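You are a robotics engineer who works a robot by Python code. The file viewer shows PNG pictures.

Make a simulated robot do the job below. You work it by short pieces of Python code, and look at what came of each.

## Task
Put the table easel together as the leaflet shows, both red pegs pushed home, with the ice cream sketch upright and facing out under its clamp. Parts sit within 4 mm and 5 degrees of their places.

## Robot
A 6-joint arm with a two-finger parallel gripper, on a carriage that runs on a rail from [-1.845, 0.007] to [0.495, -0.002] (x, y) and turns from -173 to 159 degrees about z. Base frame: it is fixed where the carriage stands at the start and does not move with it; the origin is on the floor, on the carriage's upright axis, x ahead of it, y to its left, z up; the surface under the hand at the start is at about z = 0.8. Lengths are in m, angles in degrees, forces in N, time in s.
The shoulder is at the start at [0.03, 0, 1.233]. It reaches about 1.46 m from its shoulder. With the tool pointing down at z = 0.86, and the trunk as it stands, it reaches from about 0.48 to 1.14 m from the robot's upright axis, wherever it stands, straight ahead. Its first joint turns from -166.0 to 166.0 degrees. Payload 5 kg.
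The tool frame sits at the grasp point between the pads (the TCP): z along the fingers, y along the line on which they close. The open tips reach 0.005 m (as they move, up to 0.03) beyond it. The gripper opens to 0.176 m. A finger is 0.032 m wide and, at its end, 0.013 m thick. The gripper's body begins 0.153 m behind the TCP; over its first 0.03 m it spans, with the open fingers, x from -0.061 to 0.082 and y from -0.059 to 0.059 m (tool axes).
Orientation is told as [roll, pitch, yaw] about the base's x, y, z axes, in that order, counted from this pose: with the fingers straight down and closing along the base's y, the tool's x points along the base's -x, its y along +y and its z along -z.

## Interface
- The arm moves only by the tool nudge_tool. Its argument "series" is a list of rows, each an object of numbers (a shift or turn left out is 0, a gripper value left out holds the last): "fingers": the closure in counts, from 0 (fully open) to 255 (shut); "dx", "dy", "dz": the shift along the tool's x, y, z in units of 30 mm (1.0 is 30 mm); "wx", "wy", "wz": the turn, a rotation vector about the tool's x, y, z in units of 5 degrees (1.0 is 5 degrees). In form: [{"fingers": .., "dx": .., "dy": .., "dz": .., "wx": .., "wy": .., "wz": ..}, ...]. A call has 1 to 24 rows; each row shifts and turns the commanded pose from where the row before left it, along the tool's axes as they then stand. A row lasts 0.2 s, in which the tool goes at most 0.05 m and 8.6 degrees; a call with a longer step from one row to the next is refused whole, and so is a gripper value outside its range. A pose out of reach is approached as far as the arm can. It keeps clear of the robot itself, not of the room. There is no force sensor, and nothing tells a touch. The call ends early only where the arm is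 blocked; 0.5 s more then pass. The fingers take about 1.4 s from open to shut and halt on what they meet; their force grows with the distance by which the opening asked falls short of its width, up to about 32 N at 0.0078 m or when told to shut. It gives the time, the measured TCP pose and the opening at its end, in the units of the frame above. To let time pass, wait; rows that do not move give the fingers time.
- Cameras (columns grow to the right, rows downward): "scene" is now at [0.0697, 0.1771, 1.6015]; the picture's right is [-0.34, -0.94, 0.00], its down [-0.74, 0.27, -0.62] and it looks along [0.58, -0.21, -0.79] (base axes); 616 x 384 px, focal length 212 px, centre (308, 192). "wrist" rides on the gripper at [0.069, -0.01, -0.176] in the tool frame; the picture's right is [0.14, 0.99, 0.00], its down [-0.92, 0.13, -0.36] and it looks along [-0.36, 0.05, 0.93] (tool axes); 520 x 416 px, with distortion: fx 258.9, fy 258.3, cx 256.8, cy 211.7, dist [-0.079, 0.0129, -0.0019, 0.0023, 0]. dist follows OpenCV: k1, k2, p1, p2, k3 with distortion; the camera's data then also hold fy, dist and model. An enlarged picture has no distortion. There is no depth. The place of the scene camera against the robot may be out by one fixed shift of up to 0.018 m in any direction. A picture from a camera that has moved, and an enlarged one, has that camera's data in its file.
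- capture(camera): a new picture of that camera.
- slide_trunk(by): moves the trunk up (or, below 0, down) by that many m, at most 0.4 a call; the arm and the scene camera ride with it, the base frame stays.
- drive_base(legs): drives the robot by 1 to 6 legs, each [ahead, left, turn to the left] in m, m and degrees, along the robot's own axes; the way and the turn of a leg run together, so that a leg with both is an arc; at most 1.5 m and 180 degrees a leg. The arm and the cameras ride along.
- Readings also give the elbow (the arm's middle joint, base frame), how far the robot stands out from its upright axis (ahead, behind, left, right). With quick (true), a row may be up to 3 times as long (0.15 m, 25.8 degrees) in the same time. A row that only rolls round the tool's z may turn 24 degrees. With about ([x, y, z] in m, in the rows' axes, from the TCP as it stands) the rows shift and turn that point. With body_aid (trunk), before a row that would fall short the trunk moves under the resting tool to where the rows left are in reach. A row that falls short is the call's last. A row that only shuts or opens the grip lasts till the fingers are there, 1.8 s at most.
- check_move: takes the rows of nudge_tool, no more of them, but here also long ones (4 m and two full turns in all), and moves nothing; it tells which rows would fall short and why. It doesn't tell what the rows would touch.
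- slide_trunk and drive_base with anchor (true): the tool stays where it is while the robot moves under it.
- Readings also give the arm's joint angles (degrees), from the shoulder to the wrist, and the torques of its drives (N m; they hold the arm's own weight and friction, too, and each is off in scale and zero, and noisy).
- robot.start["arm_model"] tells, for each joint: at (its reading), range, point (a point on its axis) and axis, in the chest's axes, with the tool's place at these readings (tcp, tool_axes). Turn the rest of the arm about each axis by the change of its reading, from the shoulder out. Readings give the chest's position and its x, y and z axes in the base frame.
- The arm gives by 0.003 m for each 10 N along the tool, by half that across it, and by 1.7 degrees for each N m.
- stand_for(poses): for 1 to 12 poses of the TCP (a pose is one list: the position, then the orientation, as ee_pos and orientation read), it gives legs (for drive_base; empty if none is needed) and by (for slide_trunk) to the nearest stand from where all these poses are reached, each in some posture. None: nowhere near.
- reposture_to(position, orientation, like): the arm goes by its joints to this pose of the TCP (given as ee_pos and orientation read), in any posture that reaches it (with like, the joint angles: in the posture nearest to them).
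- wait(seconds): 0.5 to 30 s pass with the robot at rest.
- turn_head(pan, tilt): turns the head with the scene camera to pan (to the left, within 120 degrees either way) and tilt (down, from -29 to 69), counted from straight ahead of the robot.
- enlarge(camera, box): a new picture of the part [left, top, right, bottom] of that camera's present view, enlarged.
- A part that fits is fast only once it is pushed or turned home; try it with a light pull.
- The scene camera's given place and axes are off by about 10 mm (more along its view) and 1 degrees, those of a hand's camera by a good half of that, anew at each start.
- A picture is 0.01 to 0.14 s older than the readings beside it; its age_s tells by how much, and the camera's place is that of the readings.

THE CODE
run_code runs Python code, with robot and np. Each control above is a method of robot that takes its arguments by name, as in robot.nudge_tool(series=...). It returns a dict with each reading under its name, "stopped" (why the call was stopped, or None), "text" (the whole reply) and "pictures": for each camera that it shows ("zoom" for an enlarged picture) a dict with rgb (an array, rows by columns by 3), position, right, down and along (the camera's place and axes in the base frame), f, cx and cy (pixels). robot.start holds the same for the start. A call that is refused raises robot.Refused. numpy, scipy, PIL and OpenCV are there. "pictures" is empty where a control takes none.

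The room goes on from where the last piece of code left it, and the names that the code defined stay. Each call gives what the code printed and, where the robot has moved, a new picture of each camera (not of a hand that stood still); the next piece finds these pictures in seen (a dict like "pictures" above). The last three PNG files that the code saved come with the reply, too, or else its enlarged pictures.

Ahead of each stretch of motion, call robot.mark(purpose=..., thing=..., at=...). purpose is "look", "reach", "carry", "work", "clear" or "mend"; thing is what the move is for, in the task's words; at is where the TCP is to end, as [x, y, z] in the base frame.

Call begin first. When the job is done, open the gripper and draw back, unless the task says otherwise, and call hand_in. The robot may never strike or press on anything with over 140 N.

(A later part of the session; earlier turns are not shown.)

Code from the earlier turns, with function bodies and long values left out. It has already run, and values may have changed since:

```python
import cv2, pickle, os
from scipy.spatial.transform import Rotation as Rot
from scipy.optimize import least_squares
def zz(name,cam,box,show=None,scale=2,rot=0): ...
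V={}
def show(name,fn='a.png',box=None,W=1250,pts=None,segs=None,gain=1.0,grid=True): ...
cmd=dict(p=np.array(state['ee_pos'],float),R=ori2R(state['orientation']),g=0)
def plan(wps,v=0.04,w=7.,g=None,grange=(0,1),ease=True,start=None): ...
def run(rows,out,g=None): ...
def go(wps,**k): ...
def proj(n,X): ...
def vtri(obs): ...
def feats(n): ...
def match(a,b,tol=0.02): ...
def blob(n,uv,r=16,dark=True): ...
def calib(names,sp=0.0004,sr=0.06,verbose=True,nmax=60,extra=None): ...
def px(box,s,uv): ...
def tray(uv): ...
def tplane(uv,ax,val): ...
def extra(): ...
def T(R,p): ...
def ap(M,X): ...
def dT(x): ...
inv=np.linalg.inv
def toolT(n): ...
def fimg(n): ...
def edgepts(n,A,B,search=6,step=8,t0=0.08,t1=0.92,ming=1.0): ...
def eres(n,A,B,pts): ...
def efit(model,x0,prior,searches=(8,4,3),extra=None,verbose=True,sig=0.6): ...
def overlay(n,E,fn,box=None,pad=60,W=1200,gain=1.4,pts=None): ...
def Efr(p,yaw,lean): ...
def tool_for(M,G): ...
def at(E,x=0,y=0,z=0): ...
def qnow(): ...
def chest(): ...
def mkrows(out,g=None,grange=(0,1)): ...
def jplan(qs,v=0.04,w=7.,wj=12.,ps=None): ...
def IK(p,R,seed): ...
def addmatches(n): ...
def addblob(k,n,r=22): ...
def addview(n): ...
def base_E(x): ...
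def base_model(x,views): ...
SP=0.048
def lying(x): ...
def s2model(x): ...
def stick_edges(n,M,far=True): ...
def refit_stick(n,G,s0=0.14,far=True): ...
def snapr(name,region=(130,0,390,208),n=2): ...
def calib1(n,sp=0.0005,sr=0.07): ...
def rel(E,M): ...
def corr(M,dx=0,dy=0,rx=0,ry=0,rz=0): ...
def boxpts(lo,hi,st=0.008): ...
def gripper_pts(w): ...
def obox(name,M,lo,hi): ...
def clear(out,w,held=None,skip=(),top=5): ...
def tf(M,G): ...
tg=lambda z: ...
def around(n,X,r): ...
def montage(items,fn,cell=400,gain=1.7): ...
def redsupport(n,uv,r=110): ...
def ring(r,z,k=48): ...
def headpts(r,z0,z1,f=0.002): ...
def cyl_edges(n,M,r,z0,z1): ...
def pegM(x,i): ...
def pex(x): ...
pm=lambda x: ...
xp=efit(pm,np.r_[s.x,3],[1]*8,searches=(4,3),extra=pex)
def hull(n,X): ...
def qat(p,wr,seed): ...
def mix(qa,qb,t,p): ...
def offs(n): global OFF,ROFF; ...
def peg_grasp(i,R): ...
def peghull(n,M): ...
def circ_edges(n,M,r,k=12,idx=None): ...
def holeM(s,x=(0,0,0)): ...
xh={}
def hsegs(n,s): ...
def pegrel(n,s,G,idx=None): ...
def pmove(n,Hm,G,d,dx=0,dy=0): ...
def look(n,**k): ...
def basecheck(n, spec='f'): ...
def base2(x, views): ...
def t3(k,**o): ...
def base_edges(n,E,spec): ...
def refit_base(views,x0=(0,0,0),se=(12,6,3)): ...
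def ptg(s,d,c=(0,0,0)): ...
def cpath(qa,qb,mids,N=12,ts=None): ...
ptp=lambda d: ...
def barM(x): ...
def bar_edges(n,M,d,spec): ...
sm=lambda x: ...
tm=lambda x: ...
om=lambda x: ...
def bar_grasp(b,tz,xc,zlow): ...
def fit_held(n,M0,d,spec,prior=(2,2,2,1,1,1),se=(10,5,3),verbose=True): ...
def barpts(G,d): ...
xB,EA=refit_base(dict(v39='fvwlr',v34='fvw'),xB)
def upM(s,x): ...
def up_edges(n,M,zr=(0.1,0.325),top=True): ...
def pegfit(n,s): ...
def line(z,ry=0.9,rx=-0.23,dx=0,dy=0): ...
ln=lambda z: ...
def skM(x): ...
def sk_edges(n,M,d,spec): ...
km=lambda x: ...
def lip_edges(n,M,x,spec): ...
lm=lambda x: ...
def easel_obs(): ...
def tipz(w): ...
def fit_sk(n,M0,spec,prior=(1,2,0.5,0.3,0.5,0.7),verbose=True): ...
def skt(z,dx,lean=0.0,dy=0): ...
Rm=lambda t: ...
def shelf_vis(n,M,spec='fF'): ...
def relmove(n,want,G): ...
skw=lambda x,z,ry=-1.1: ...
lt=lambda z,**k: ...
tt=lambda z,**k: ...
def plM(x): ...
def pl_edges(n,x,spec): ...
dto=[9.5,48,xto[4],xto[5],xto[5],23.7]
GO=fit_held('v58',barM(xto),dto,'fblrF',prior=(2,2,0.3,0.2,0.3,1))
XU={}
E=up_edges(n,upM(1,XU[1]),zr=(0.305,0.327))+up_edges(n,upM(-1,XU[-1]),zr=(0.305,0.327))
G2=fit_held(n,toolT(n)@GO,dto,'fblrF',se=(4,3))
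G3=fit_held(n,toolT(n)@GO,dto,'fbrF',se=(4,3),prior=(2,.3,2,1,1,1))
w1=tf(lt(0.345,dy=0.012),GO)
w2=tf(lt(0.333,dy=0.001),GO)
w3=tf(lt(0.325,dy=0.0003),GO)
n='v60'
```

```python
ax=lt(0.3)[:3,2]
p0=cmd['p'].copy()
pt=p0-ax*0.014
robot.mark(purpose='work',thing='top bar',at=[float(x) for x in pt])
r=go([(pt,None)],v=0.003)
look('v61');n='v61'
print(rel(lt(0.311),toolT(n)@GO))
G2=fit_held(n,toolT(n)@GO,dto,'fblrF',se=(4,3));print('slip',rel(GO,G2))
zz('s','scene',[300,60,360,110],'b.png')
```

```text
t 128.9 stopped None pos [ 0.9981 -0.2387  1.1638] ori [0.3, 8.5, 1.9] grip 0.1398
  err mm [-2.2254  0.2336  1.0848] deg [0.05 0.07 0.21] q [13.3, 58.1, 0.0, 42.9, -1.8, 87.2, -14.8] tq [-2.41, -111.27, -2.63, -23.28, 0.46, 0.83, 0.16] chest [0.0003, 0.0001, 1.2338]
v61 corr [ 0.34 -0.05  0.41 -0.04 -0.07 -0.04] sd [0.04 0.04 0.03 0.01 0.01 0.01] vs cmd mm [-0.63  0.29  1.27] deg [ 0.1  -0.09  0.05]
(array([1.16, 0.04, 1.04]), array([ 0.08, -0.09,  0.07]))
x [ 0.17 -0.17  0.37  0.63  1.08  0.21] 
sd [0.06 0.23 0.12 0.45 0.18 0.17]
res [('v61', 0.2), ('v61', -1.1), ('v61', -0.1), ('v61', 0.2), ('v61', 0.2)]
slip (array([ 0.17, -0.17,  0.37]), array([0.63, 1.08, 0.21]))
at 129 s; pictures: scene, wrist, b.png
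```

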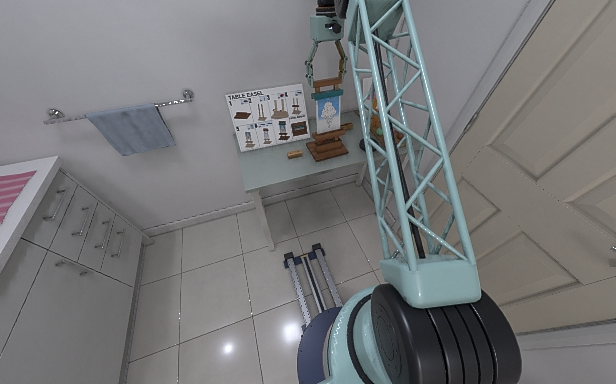

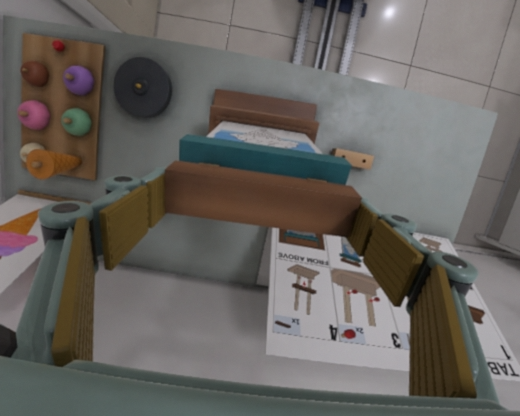

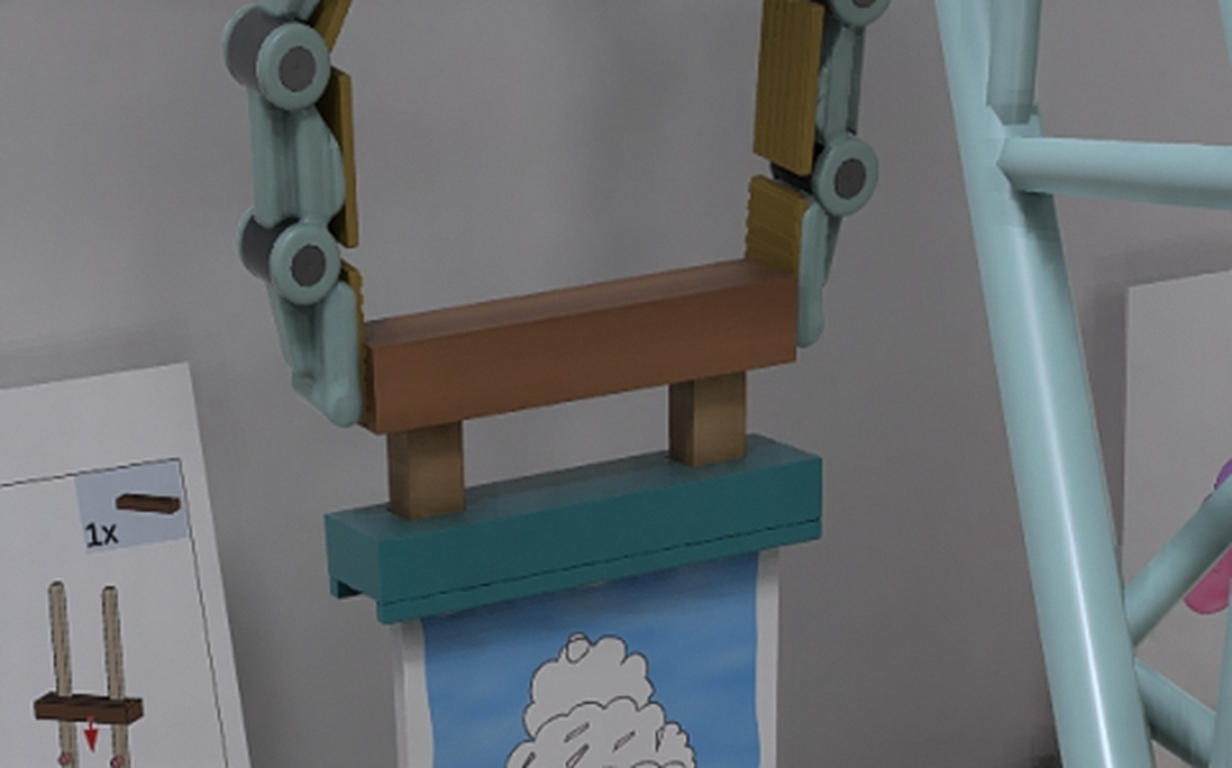

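```python
pt=cmd['p']-ax*0.010-EA[:3,0]*0.0004
robot.mark(purpose='work',thing='top bar',at=[float(x) for x in pt])
r=go([(pt,None)],v=0.0025)
look('v62');n='v62'
print(rel(lt(0.301),toolT(n)@GO))
G2=fit_held(n,toolT(n)@GO,dto,'fblrF',se=(4,3));print('slip',rel(GO,G2))
zz('s','scene',[300,60,360,110],'b.png')
```

```text
t 130.3 stopped None pos [ 0.9961 -0.2384  1.1569] ori [0.1, 8.3, 1.8] grip 0.1398
  err mm [-1.6468  0.5744  3.8611] deg [-0.14 -0.14  0.14] q [13.2, 57.7, 0.0, 44.7, -2.1, 85.6, -14.7] tq [-1.87, -103.54, -4.42, -20.39, 0.43, 1.01, 0.12] chest [0.0002, 0.0002, 1.2339]
v62 corr [-0.06 -0.09 -0.68  0.19 -0.01 -0.08] sd [0.05 0.04 0.04 0.   0.01 0.01] vs cmd mm [-1.05  1.01  3.42] deg [-0.12 -0.19  0.15]
(array([-0.1 ,  0.79,  3.04]), array([-0.16, -0.19,  0.11]))
x [ 0.18 -0.21  0.36  0.69  1.07  0.22] 
sd [0.06 0.23 0.12 0.45 0.18 0.17]
res [('v62', 0.2), ('v62', -1.0), ('v62', -0.1), ('v62', 0.3), ('v62', 0.1)]
slip (array([ 0.18, -0.21,  0.36]), array([0.69, 1.07, 0.22]))
at 130 s; pictures: scene, wrist, b.png
```

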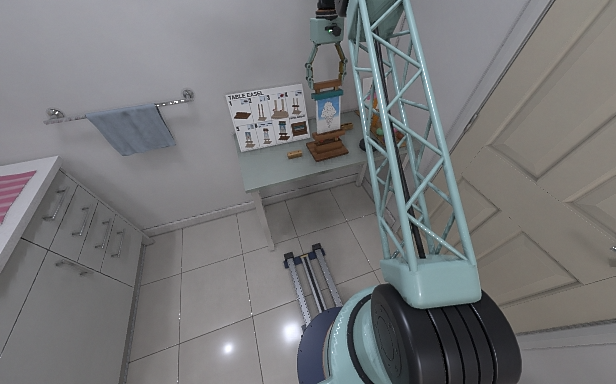

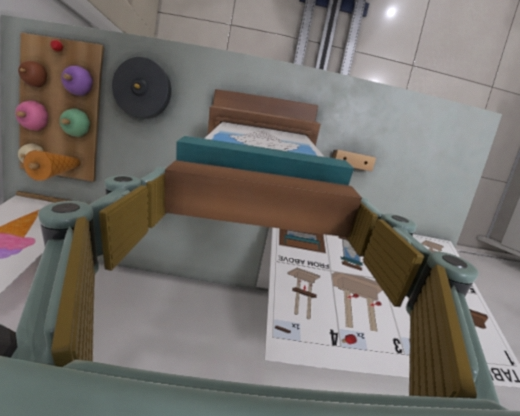

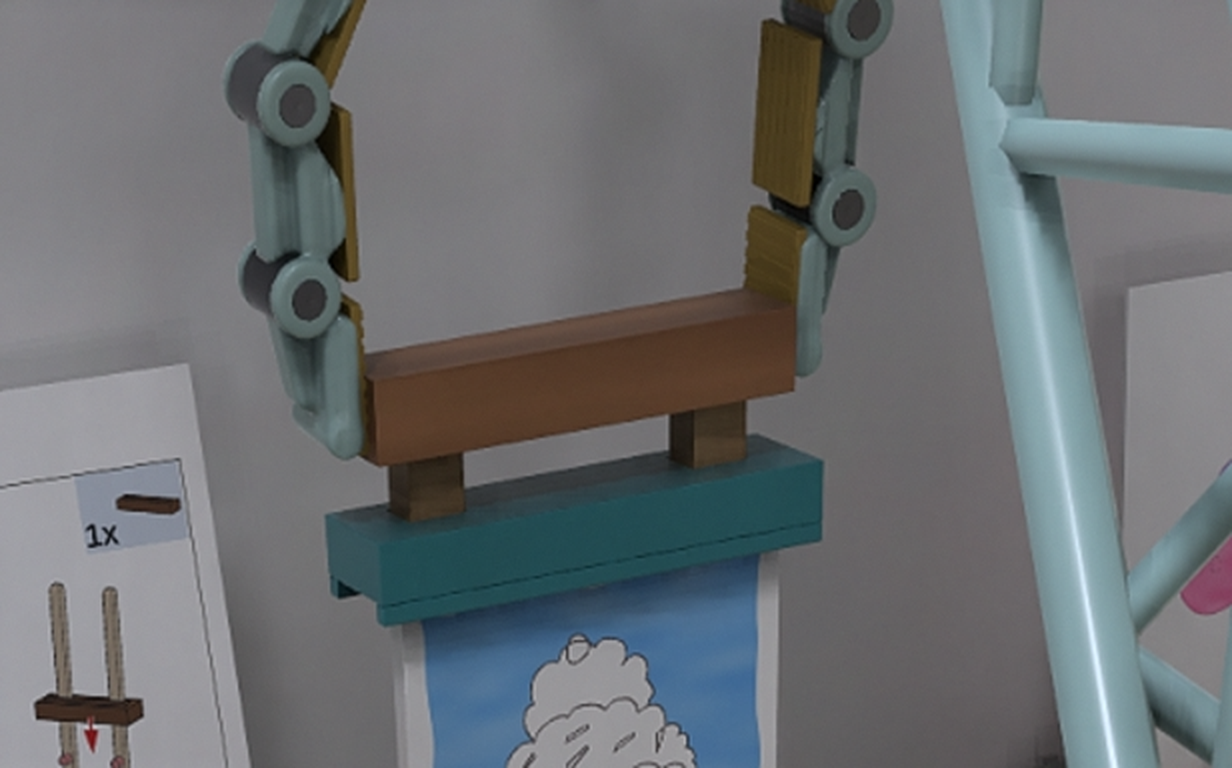

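```python
pt=cmd['p']-ax*0.003
robot.mark(purpose='work',thing='top bar',at=[float(x) for x in pt])
r=go([(pt,None)],v=0.0015)
look('v63');n='v63'
print(rel(lt(0.301),toolT(n)@GO))
G2=fit_held(n,toolT(n)@GO,dto,'fblrF',se=(4,3));print('slip',rel(GO,G2))
zz('s','scene',[300,60,360,110],'b.png')
```

```text
t 131.3 stopped None pos [ 0.9965 -0.239   1.1558] ori [0.1, 8.3, 1.8] grip 0.1398
  err mm [-0.5907 -0.0169  5.6885] deg [-0.14 -0.14  0.14] q [13.2, 57.7, 0.0, 44.6, -2.1, 85.7, -14.7] tq [-2.55, -96.56, -3.06, -17.47, 0.53, 0.91, 0.15] chest [-0.0, 0.0001, 1.2339]
v63 corr [ 0.45  0.32 -0.15  0.06 -0.01 -0.03] sd [0.04 0.04 0.03 0.01 0.01 0.01] vs cmd mm [-0.38  0.8   6.18] deg [-0.17 -0.19  0.16]
(array([-0.06,  0.57,  2.88]), array([-0.21, -0.19,  0.12]))
x [ 0.17 -0.23  0.39  0.71  1.07  0.23] 
sd [0.06 0.22 0.12 0.45 0.18 0.17]
res [('v63', 0.2), ('v63', -0.9), ('v63', -0.1), ('v63', 0.3), ('v63', 0.1)]
slip (array([ 0.17, -0.23,  0.39]), array([0.71, 1.07, 0.23]))
at 131 s; pictures: scene, wrist, b.png
```

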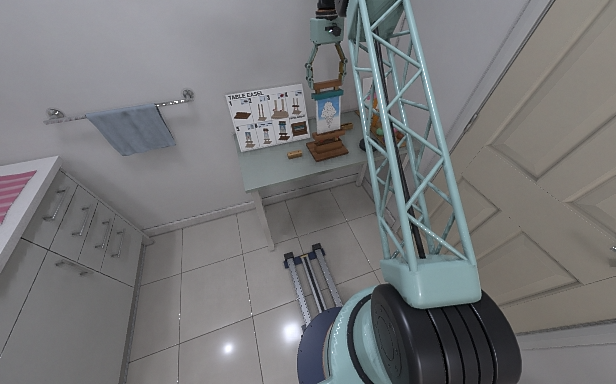

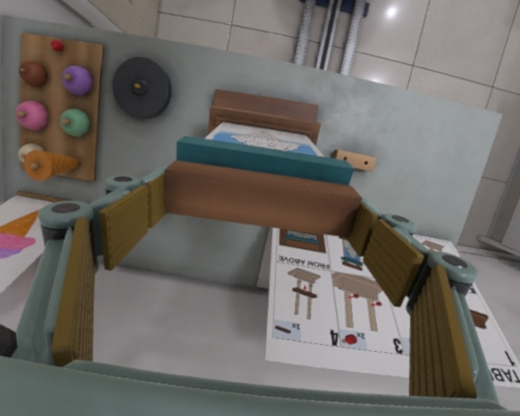

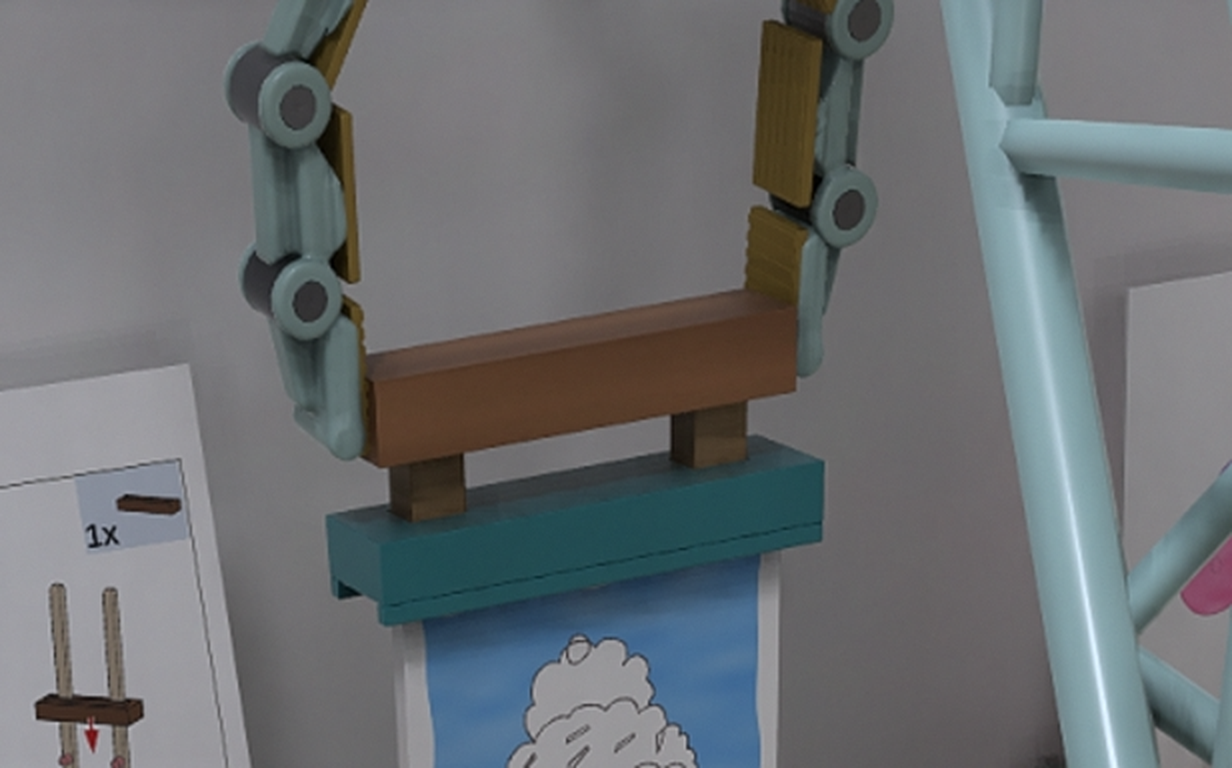

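```python
zz('s','scene',[268,115,312,145],'a.png')
show('v59','b.png',box=(1380,1060,1700,1220))
zz('s','scene',[300,120,356,165],'c.png')
```

```text
b.png v59 box [1380, 1060, 1700, 1220] scale 3.9062
at 131 s; pictures: a.png, b.png, c.png
```

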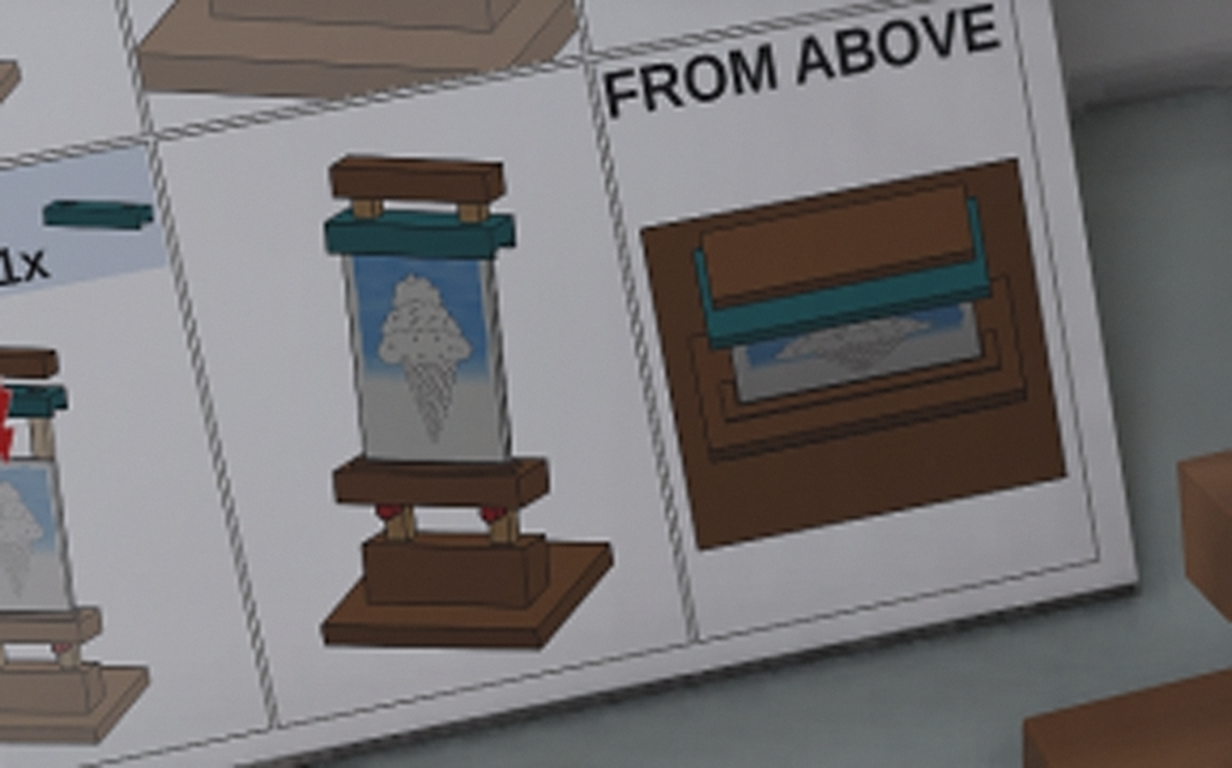

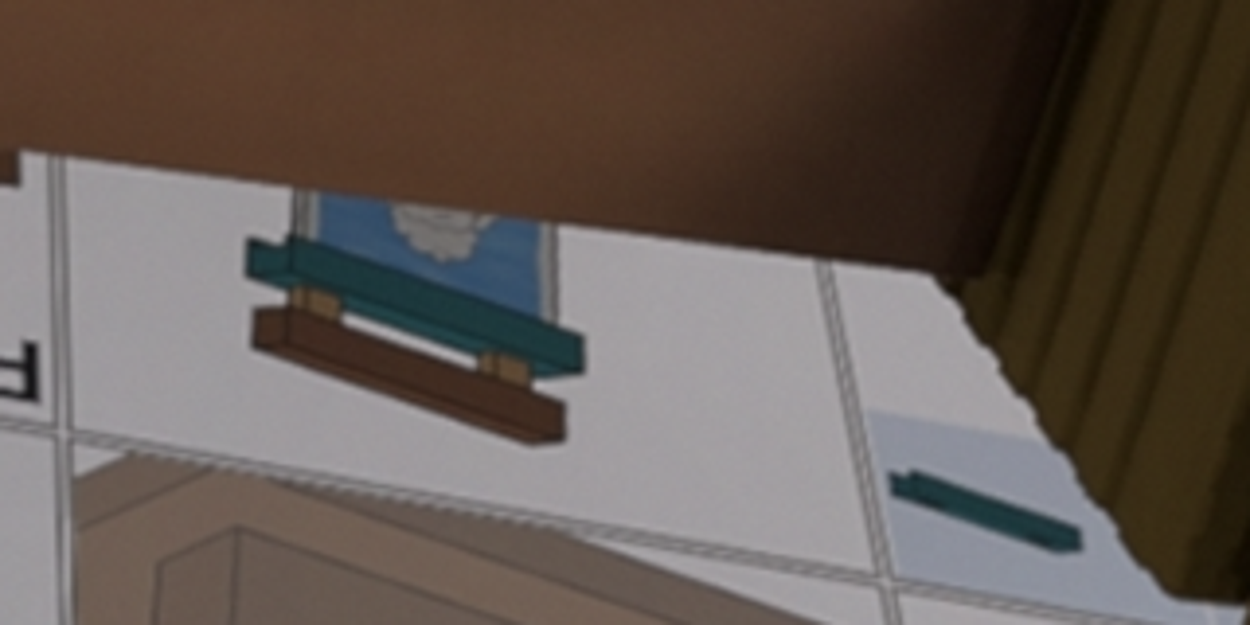

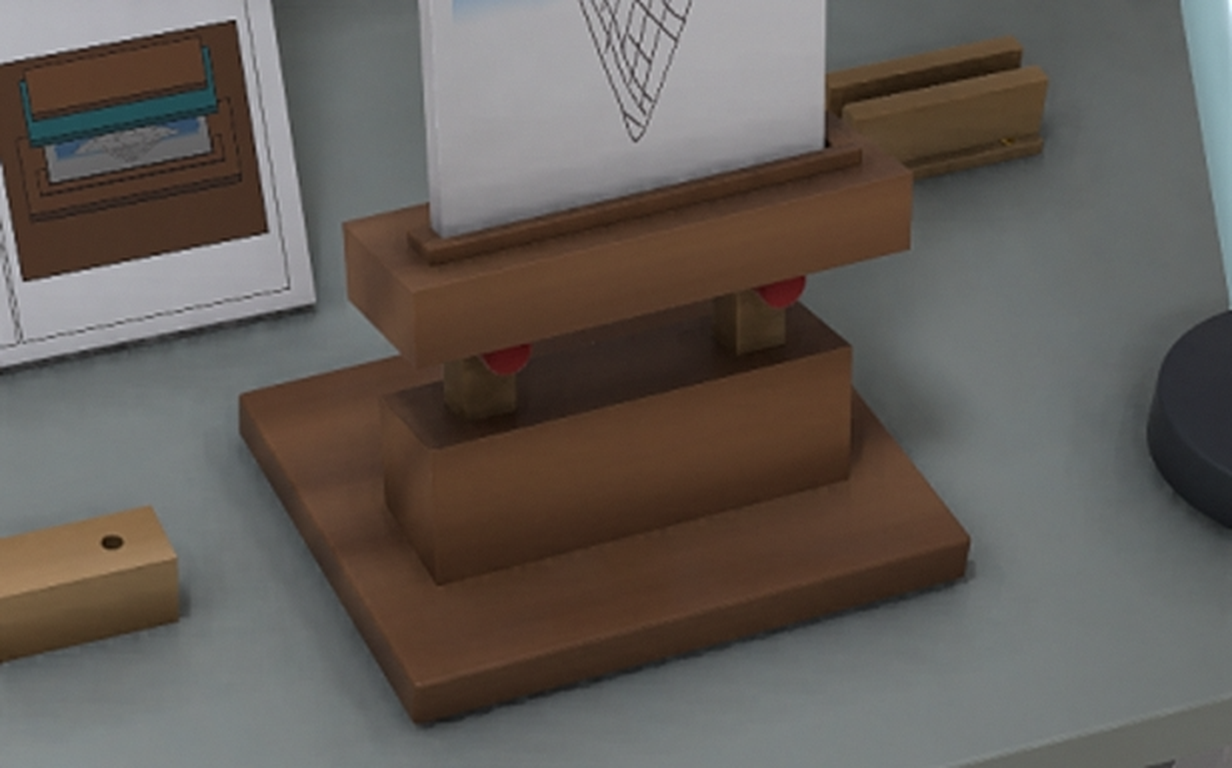

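```python
p0=cmd['p']+ax*0.0045
p1=p0+EA[:3,:3]@np.array([-0.004,0,0.025]);p2=p0+EA[:3,:3]@np.array([-0.04,0,0.05]);p3=p0+EA[:3,:3]@np.array([-0.17,0,0.05])
rows,o=plan([(p1,None),(p2,None),(p3,None)],v=0.035,start=dict(p=p0,R=cmd['R'],g=20))
print(robot.check_move(series=mkrows([(p0,cmd['R'])]+o))['text'][:300])
robot.mark(purpose='clear',thing='top bar',at=[float(x) for x in p3])
r=run(mkrows([(p0,cmd['R'])])+[dict(fingers=20)],[(p0,cmd['R'])]*2)
assert r['stopped'] is None
print(r['text'][:200])
```

```text
every row is in reach
t 132.1 stopped None pos [ 0.9966 -0.2395  1.1558] ori [0.1, 8.3, 1.8] grip 0.1623
  err mm [-1.4749 -0.5299  1.2975] deg [-0.14 -0.14  0.14] q [13.2, 57.7, 0.0, 44.9, -2.1, 85.5, -14.7] tq [-1.91, -111.05, -4.12, -22.87, 0.49, 0.7, -0.05] chest [0.0003, 0.0001, 1.2338]
time_s: 132.1
ee_pos: [0.9966, -0.2395, 1.1558]
orientation: [0.1, 8.3, 1.8]
grip_width: 0.1623
joint angles: [13.2, 57.7, 0.0, 44.9, -2.1, 85.5, -14.7]
joint torques: [-1.91, -111.05, -4.12, -22.87,
at 132 s; pictures: scene, wrist
```

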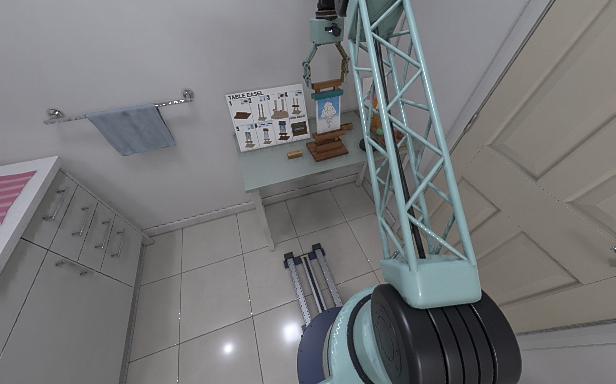

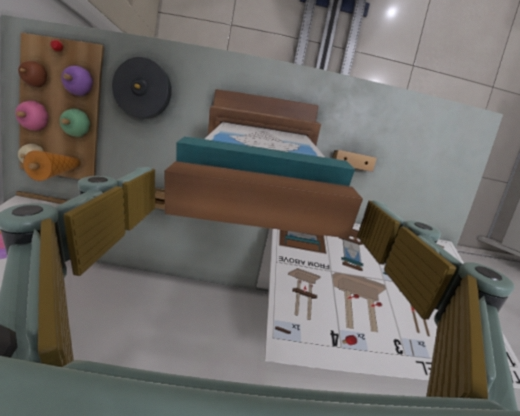

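```python
robot.mark(purpose='clear',thing='top bar',at=[float(x) for x in p3])
r=run(mkrows(o,g=0,grange=(0.3,0.9)),o)
look('v64');n='v64'
show(n,'a.png',box=(700,600,1800,1600))
zz('s','scene',[295,70,375,165],'b.png')
```

```text
t 134.0 stopped None pos [ 0.841  -0.2437  1.2368] ori [0.2, 7.8, 1.9] grip 0.1751
  err mm [-0.9119  0.071  -1.3092] deg [-0.02 -0.64  0.22] q [15.8, 38.6, 0.0, 74.8, -2.3, 74.1, -16.9] tq [-3.03, -90.71, -2.62, -21.07, 0.59, 0.51, 0.03] chest [0.0005, 0.0001, 1.2338]
v64 corr [-0.36 -0.1   0.83  0.04 -0.27  0.05] sd [0.08 0.05 0.07 0.01 0.01 0.01] vs cmd mm [-1.16  1.   -0.86] deg [-0.12 -0.89  0.27]
a.png v64 box [700, 600, 1800, 1600] scale 1.1364
at 134 s; pictures: scene, wrist, a.png, b.png
```

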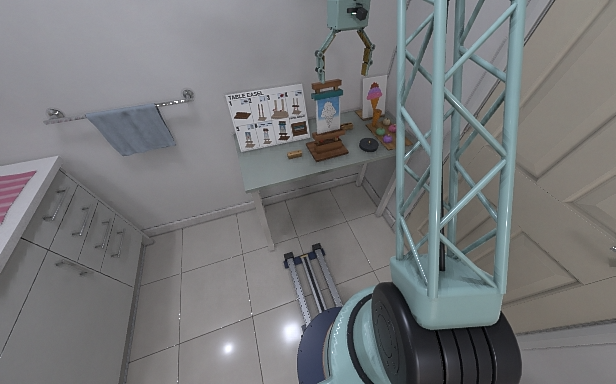

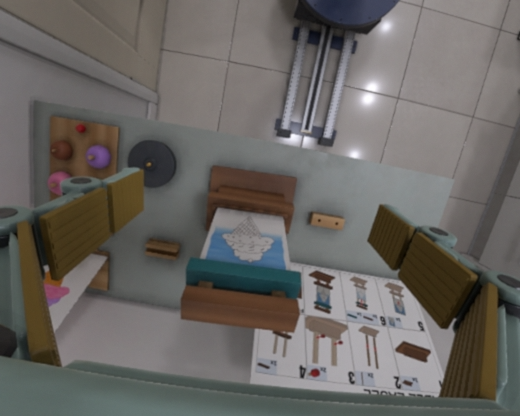

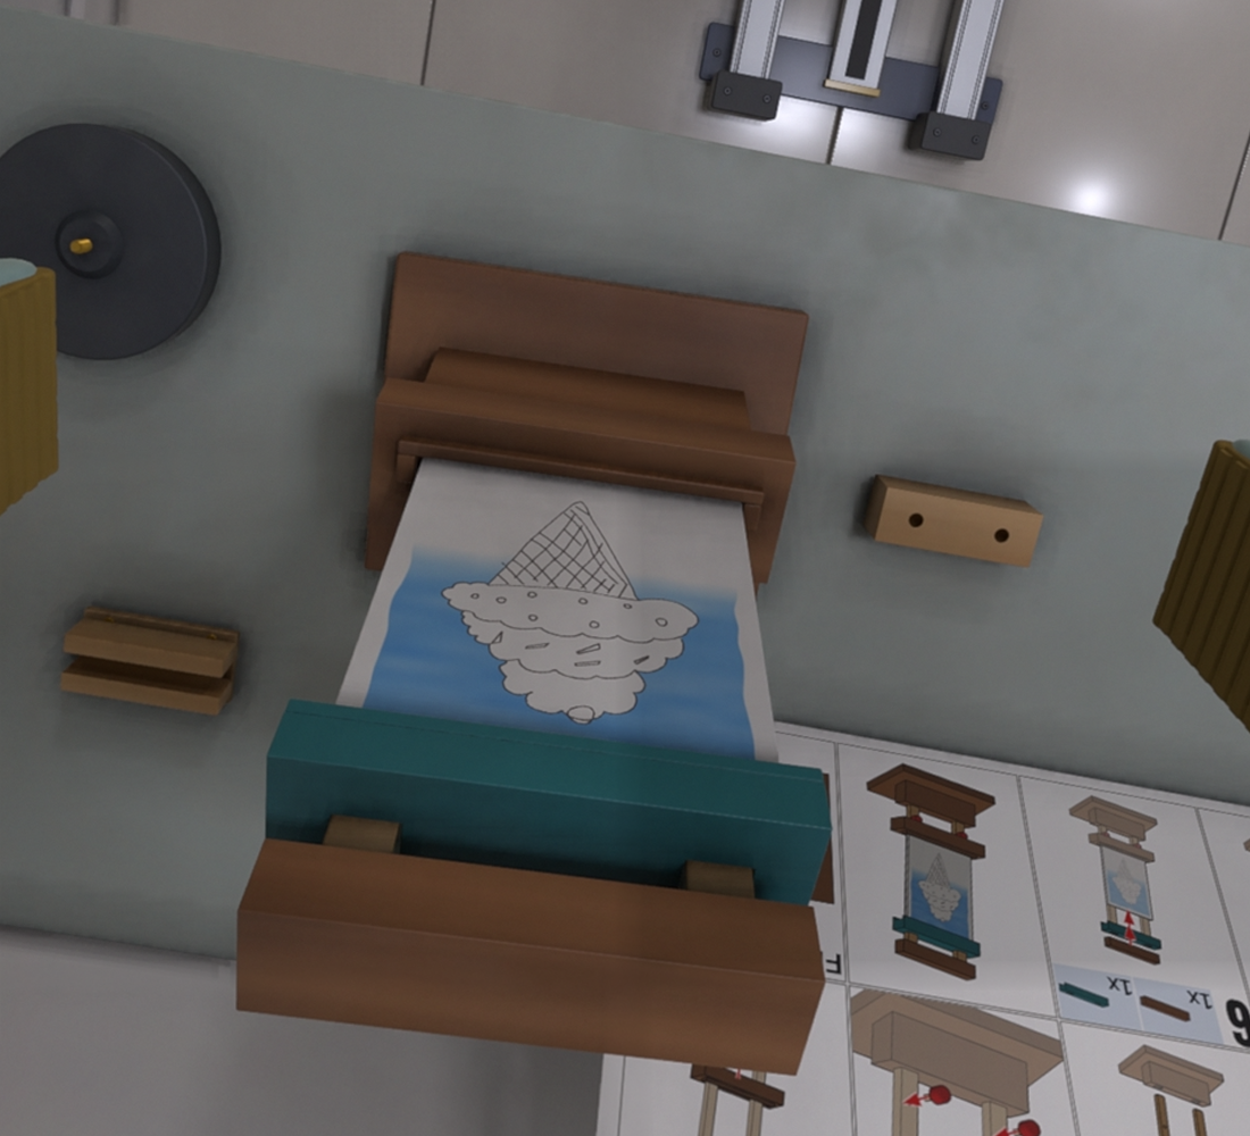

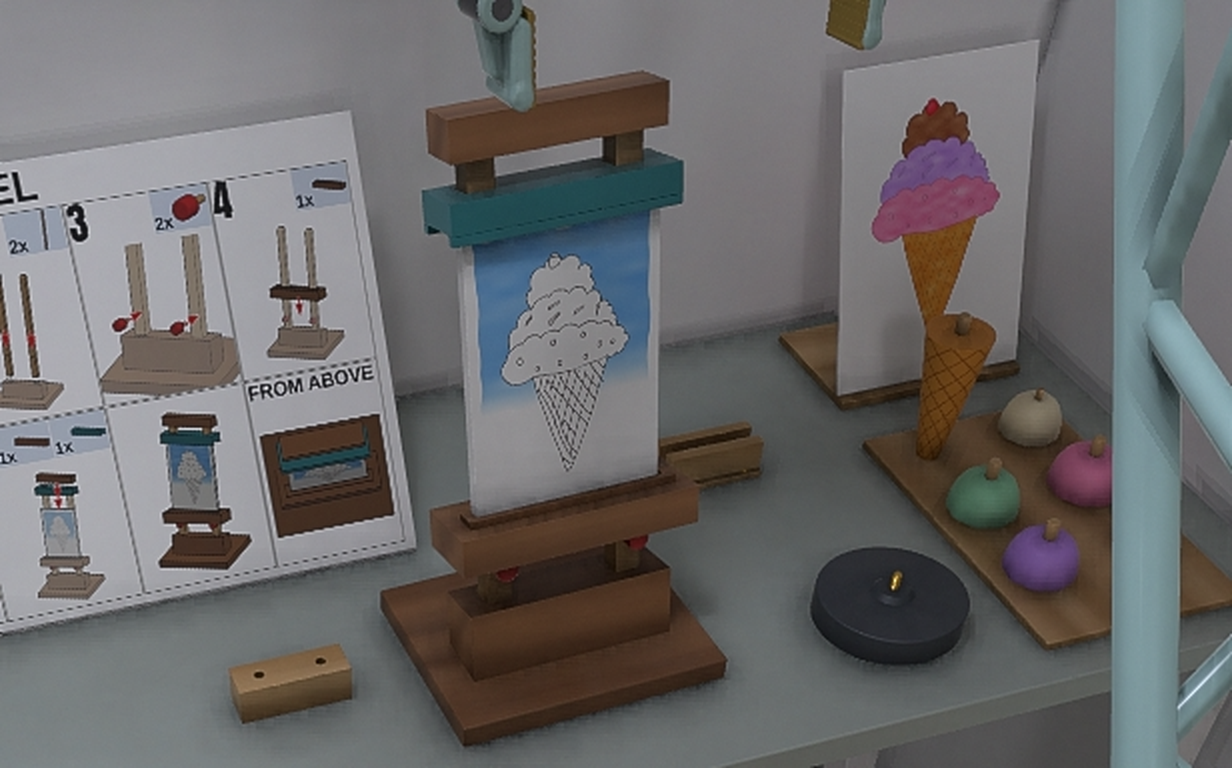

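```python
n='v64'
x=efit(lambda x:bar_edges(n,lt(0.304)@dT(x),dto,'fblrF'),np.zeros(6),(2,2,2,1,1,1),searches=(8,4,3))
overlay(n,bar_edges(n,lt(0.304)@dT(x),dto,'fblrF'),'a.png')
print([k for k in V if not k.startswith('v')])
print(xp,xh)
```

```text
x [-0.04  0.92  0.25 -0.18 -0.34  0.26] 
sd [0.21 0.13 0.18 0.3  0.23 0.32]
res [('v64', -0.1), ('v64', -0.1), ('v64', -0.1), ('v64', 0.1), ('v64', 0.2)]
a.png v64 box [848, 1277, 1487, 1608] scale 1.8779
[]
[ 974.0168  -51.4741 1032.4204 -441.4991    7.7501   23.5592   42.4269    2.7513] {1: array([0.5912, 0.0759, 0.1353, 3.199 ]), -1: array([0.5829, 0.0123, 0.5429, 3.1522])}
at 134 s; pictures: a.png
```

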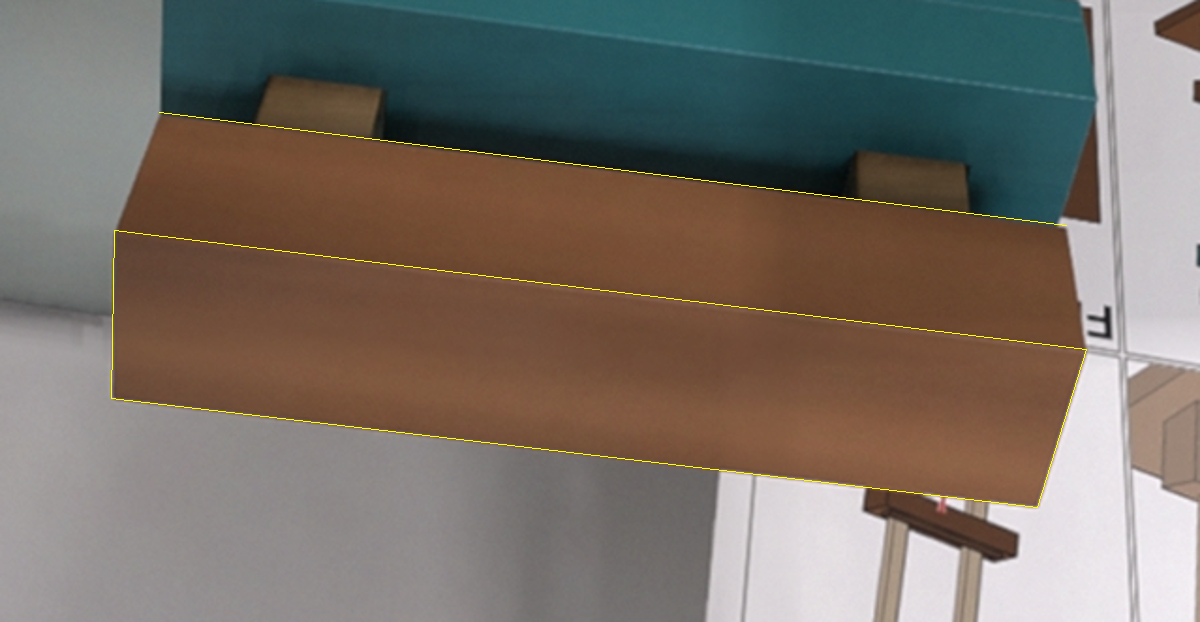

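```python
z=zz('pegs','scene',[308,135,344,160])
print({k:(v if k!='rgb' else v.shape) for k,v in z.items()})
img=np.array(z['rgb'])
big=cv2.resize(img,None,fx=2,fy=2,interpolation=cv2.INTER_CUBIC)
V['sp']=dict(cam='scene',img=big,C=np.array(z['position']),Rc=np.array([z['right'],z['down'],z['along']]).T,f=z['f']*2,cx=z['cx']*2,cy=z['cy']*2)
E=[]
for s in(1,-1):
    M=at(EA,0,s*SP,0);w=0.0089
    for a,b in[((-w,-w,0),(-w,w,0)),((-w,w,0),(w,w,0)),((-w,-w,0),(-w,-w,0.015)),((-w,w,0),(-w,w,0.02)),((w,w,0),(w,w,0.02))]: E.append(('sp',*ap(M,[a,b])))
overlay('sp',E,'a.png',box=(0,0,big.shape[1],big.shape[0]),gain=1.8)
```

```text
{'position': array([0.0699, 0.1771, 1.6015]), 'right': array([-0.3439, -0.939 ,  0.    ]), 'down': array([-0.7393,  0.2707, -0.6166]), 'along': array([ 0.579 , -0.2121, -0.7873]), 'f': 3251.7, 'cx': 31.5, 'cy': 875.5, 'age_s': 0.112, 'rgb': (384, 616, 3), 'cam': 'scene', 'tp': array([ 0.841 , -0.2437,  1.2368]), 'tR': array([[-0.9902, -0.0327, -0.1358],
       [-0.0328,  0.9995, -0.001 ],
       [ 0.1357,  0.0035, -0.9907]])}
a.png sp box [0, 0, 1232, 768] scale 0.974
at 134 s; pictures: a.png
```

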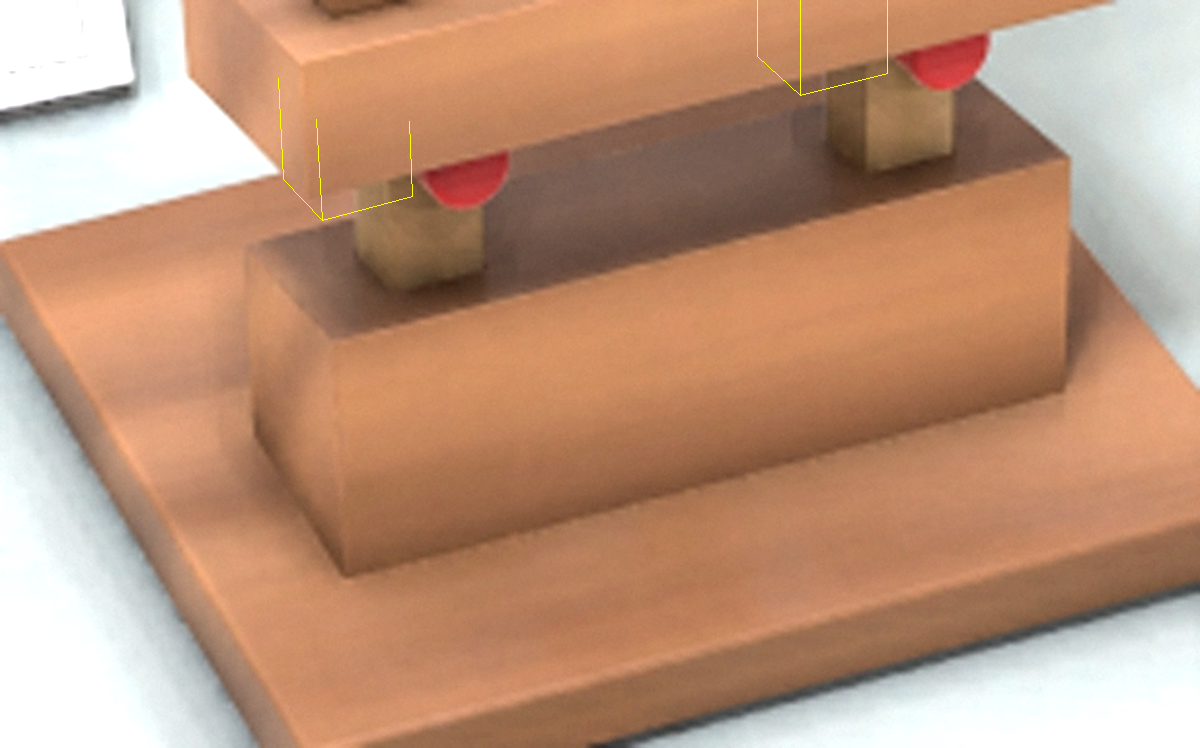

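```python
sc=1/0.974
obs=np.array([[398,294],[486,269],[869,172],[954,151],[357,255],[827,135]])*sc
w=0.0089
P=np.concatenate([ap(at(EA,0,SP,0),[(-w,w,0),(-w,-w,0)]),ap(at(EA,0,-SP,0),[(-w,w,0),(-w,-w,0)]),ap(at(EA,0,SP,0),[(w,w,0)]),ap(at(EA,0,-SP,0),[(w,w,0)])])
R0=np.array([z['right'],z['down'],z['along']]).T;C0=np.array(z['position'])
def setc(x): V['sp']['Rc']=Rot.from_rotvec(np.radians(x[:3])).as_matrix()@R0;V['sp']['C']=C0+x[3:]*1e-3
def f(x): setc(x);return np.r_[(proj('sp',P)-obs).ravel()/1.5,x[:3]/1,x[3:]/15]
s_=least_squares(f,np.zeros(6));print(s_.x.round(2),s_.fun.round(1));setc(s_.x)
E=[]
for s in(1,-1):
    M=at(EA,0,s*SP,0)
    for a,b in[((-w,-w,0),(-w,w,0)),((-w,w,0),(w,w,0)),((-w,-w,0),(-w,-w,0.015)),((-w,w,0),(-w,w,0.02)),((w,w,0),(w,w,0.02))]: E.append(('sp',*ap(M,[a,b])))
    Mx=holeM(s,(0.6,0,0))@T(np.eye(3),[0,0,-0.0233])
    pp=ap(Mx,headpts(*(xp[4:7]*1e-3)));uv=proj('sp',pp);h=cv2.convexHull(uv.astype('float32'),returnPoints=False)[:,0]
    for i in range(len(h)): E.append(('sp',pp[h[i]],pp[h[(i+1)%len(h)]]))
    print('px per mm out',proj('sp',ap(Mx,[(0,0,0.041)]))-proj('sp',ap(Mx,[(0,0,0.04)])))
overlay('sp',E,'a.png',box=(300,0,1100,350),gain=1.8)
```

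```text
[-0.28 -0.88  0.22 -7.36 13.3   1.36] [-0.8 -0.1 -0.2  1.3  0.1  0.3  0.5 -0.3  0.9 -0.8 -0.6 -0.3 -0.3 -0.9  0.2 -0.5  0.9  0.1]
px per mm out [[2.3533 2.3121]]
px per mm out [[2.6226 2.1879]]
a.png sp box [300, 0, 1100, 350] scale 1.5
at 134 s; pictures: a.png
```

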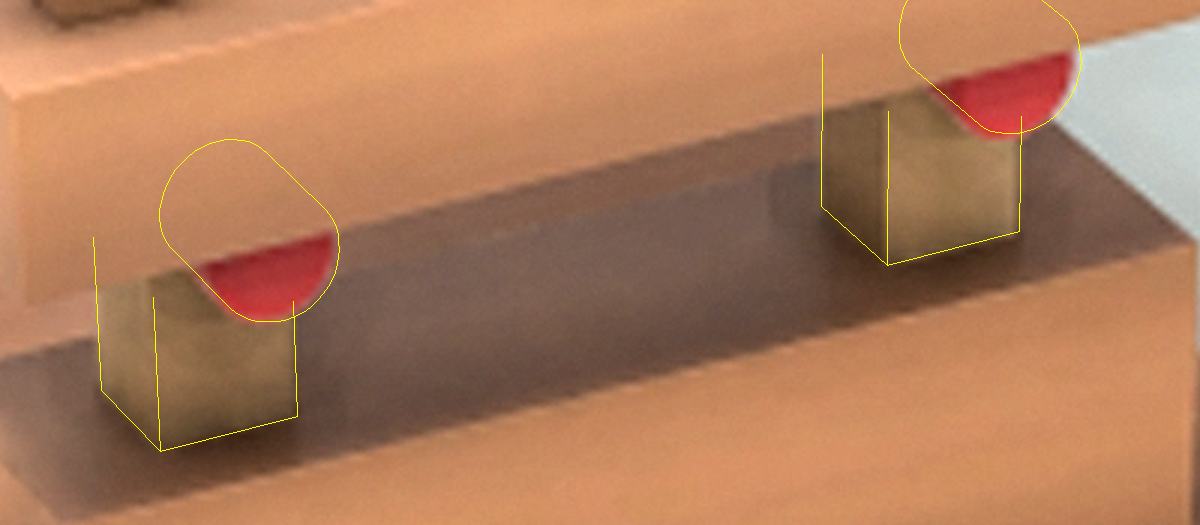

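Request:
hand_in()

```text
Handed in.
```

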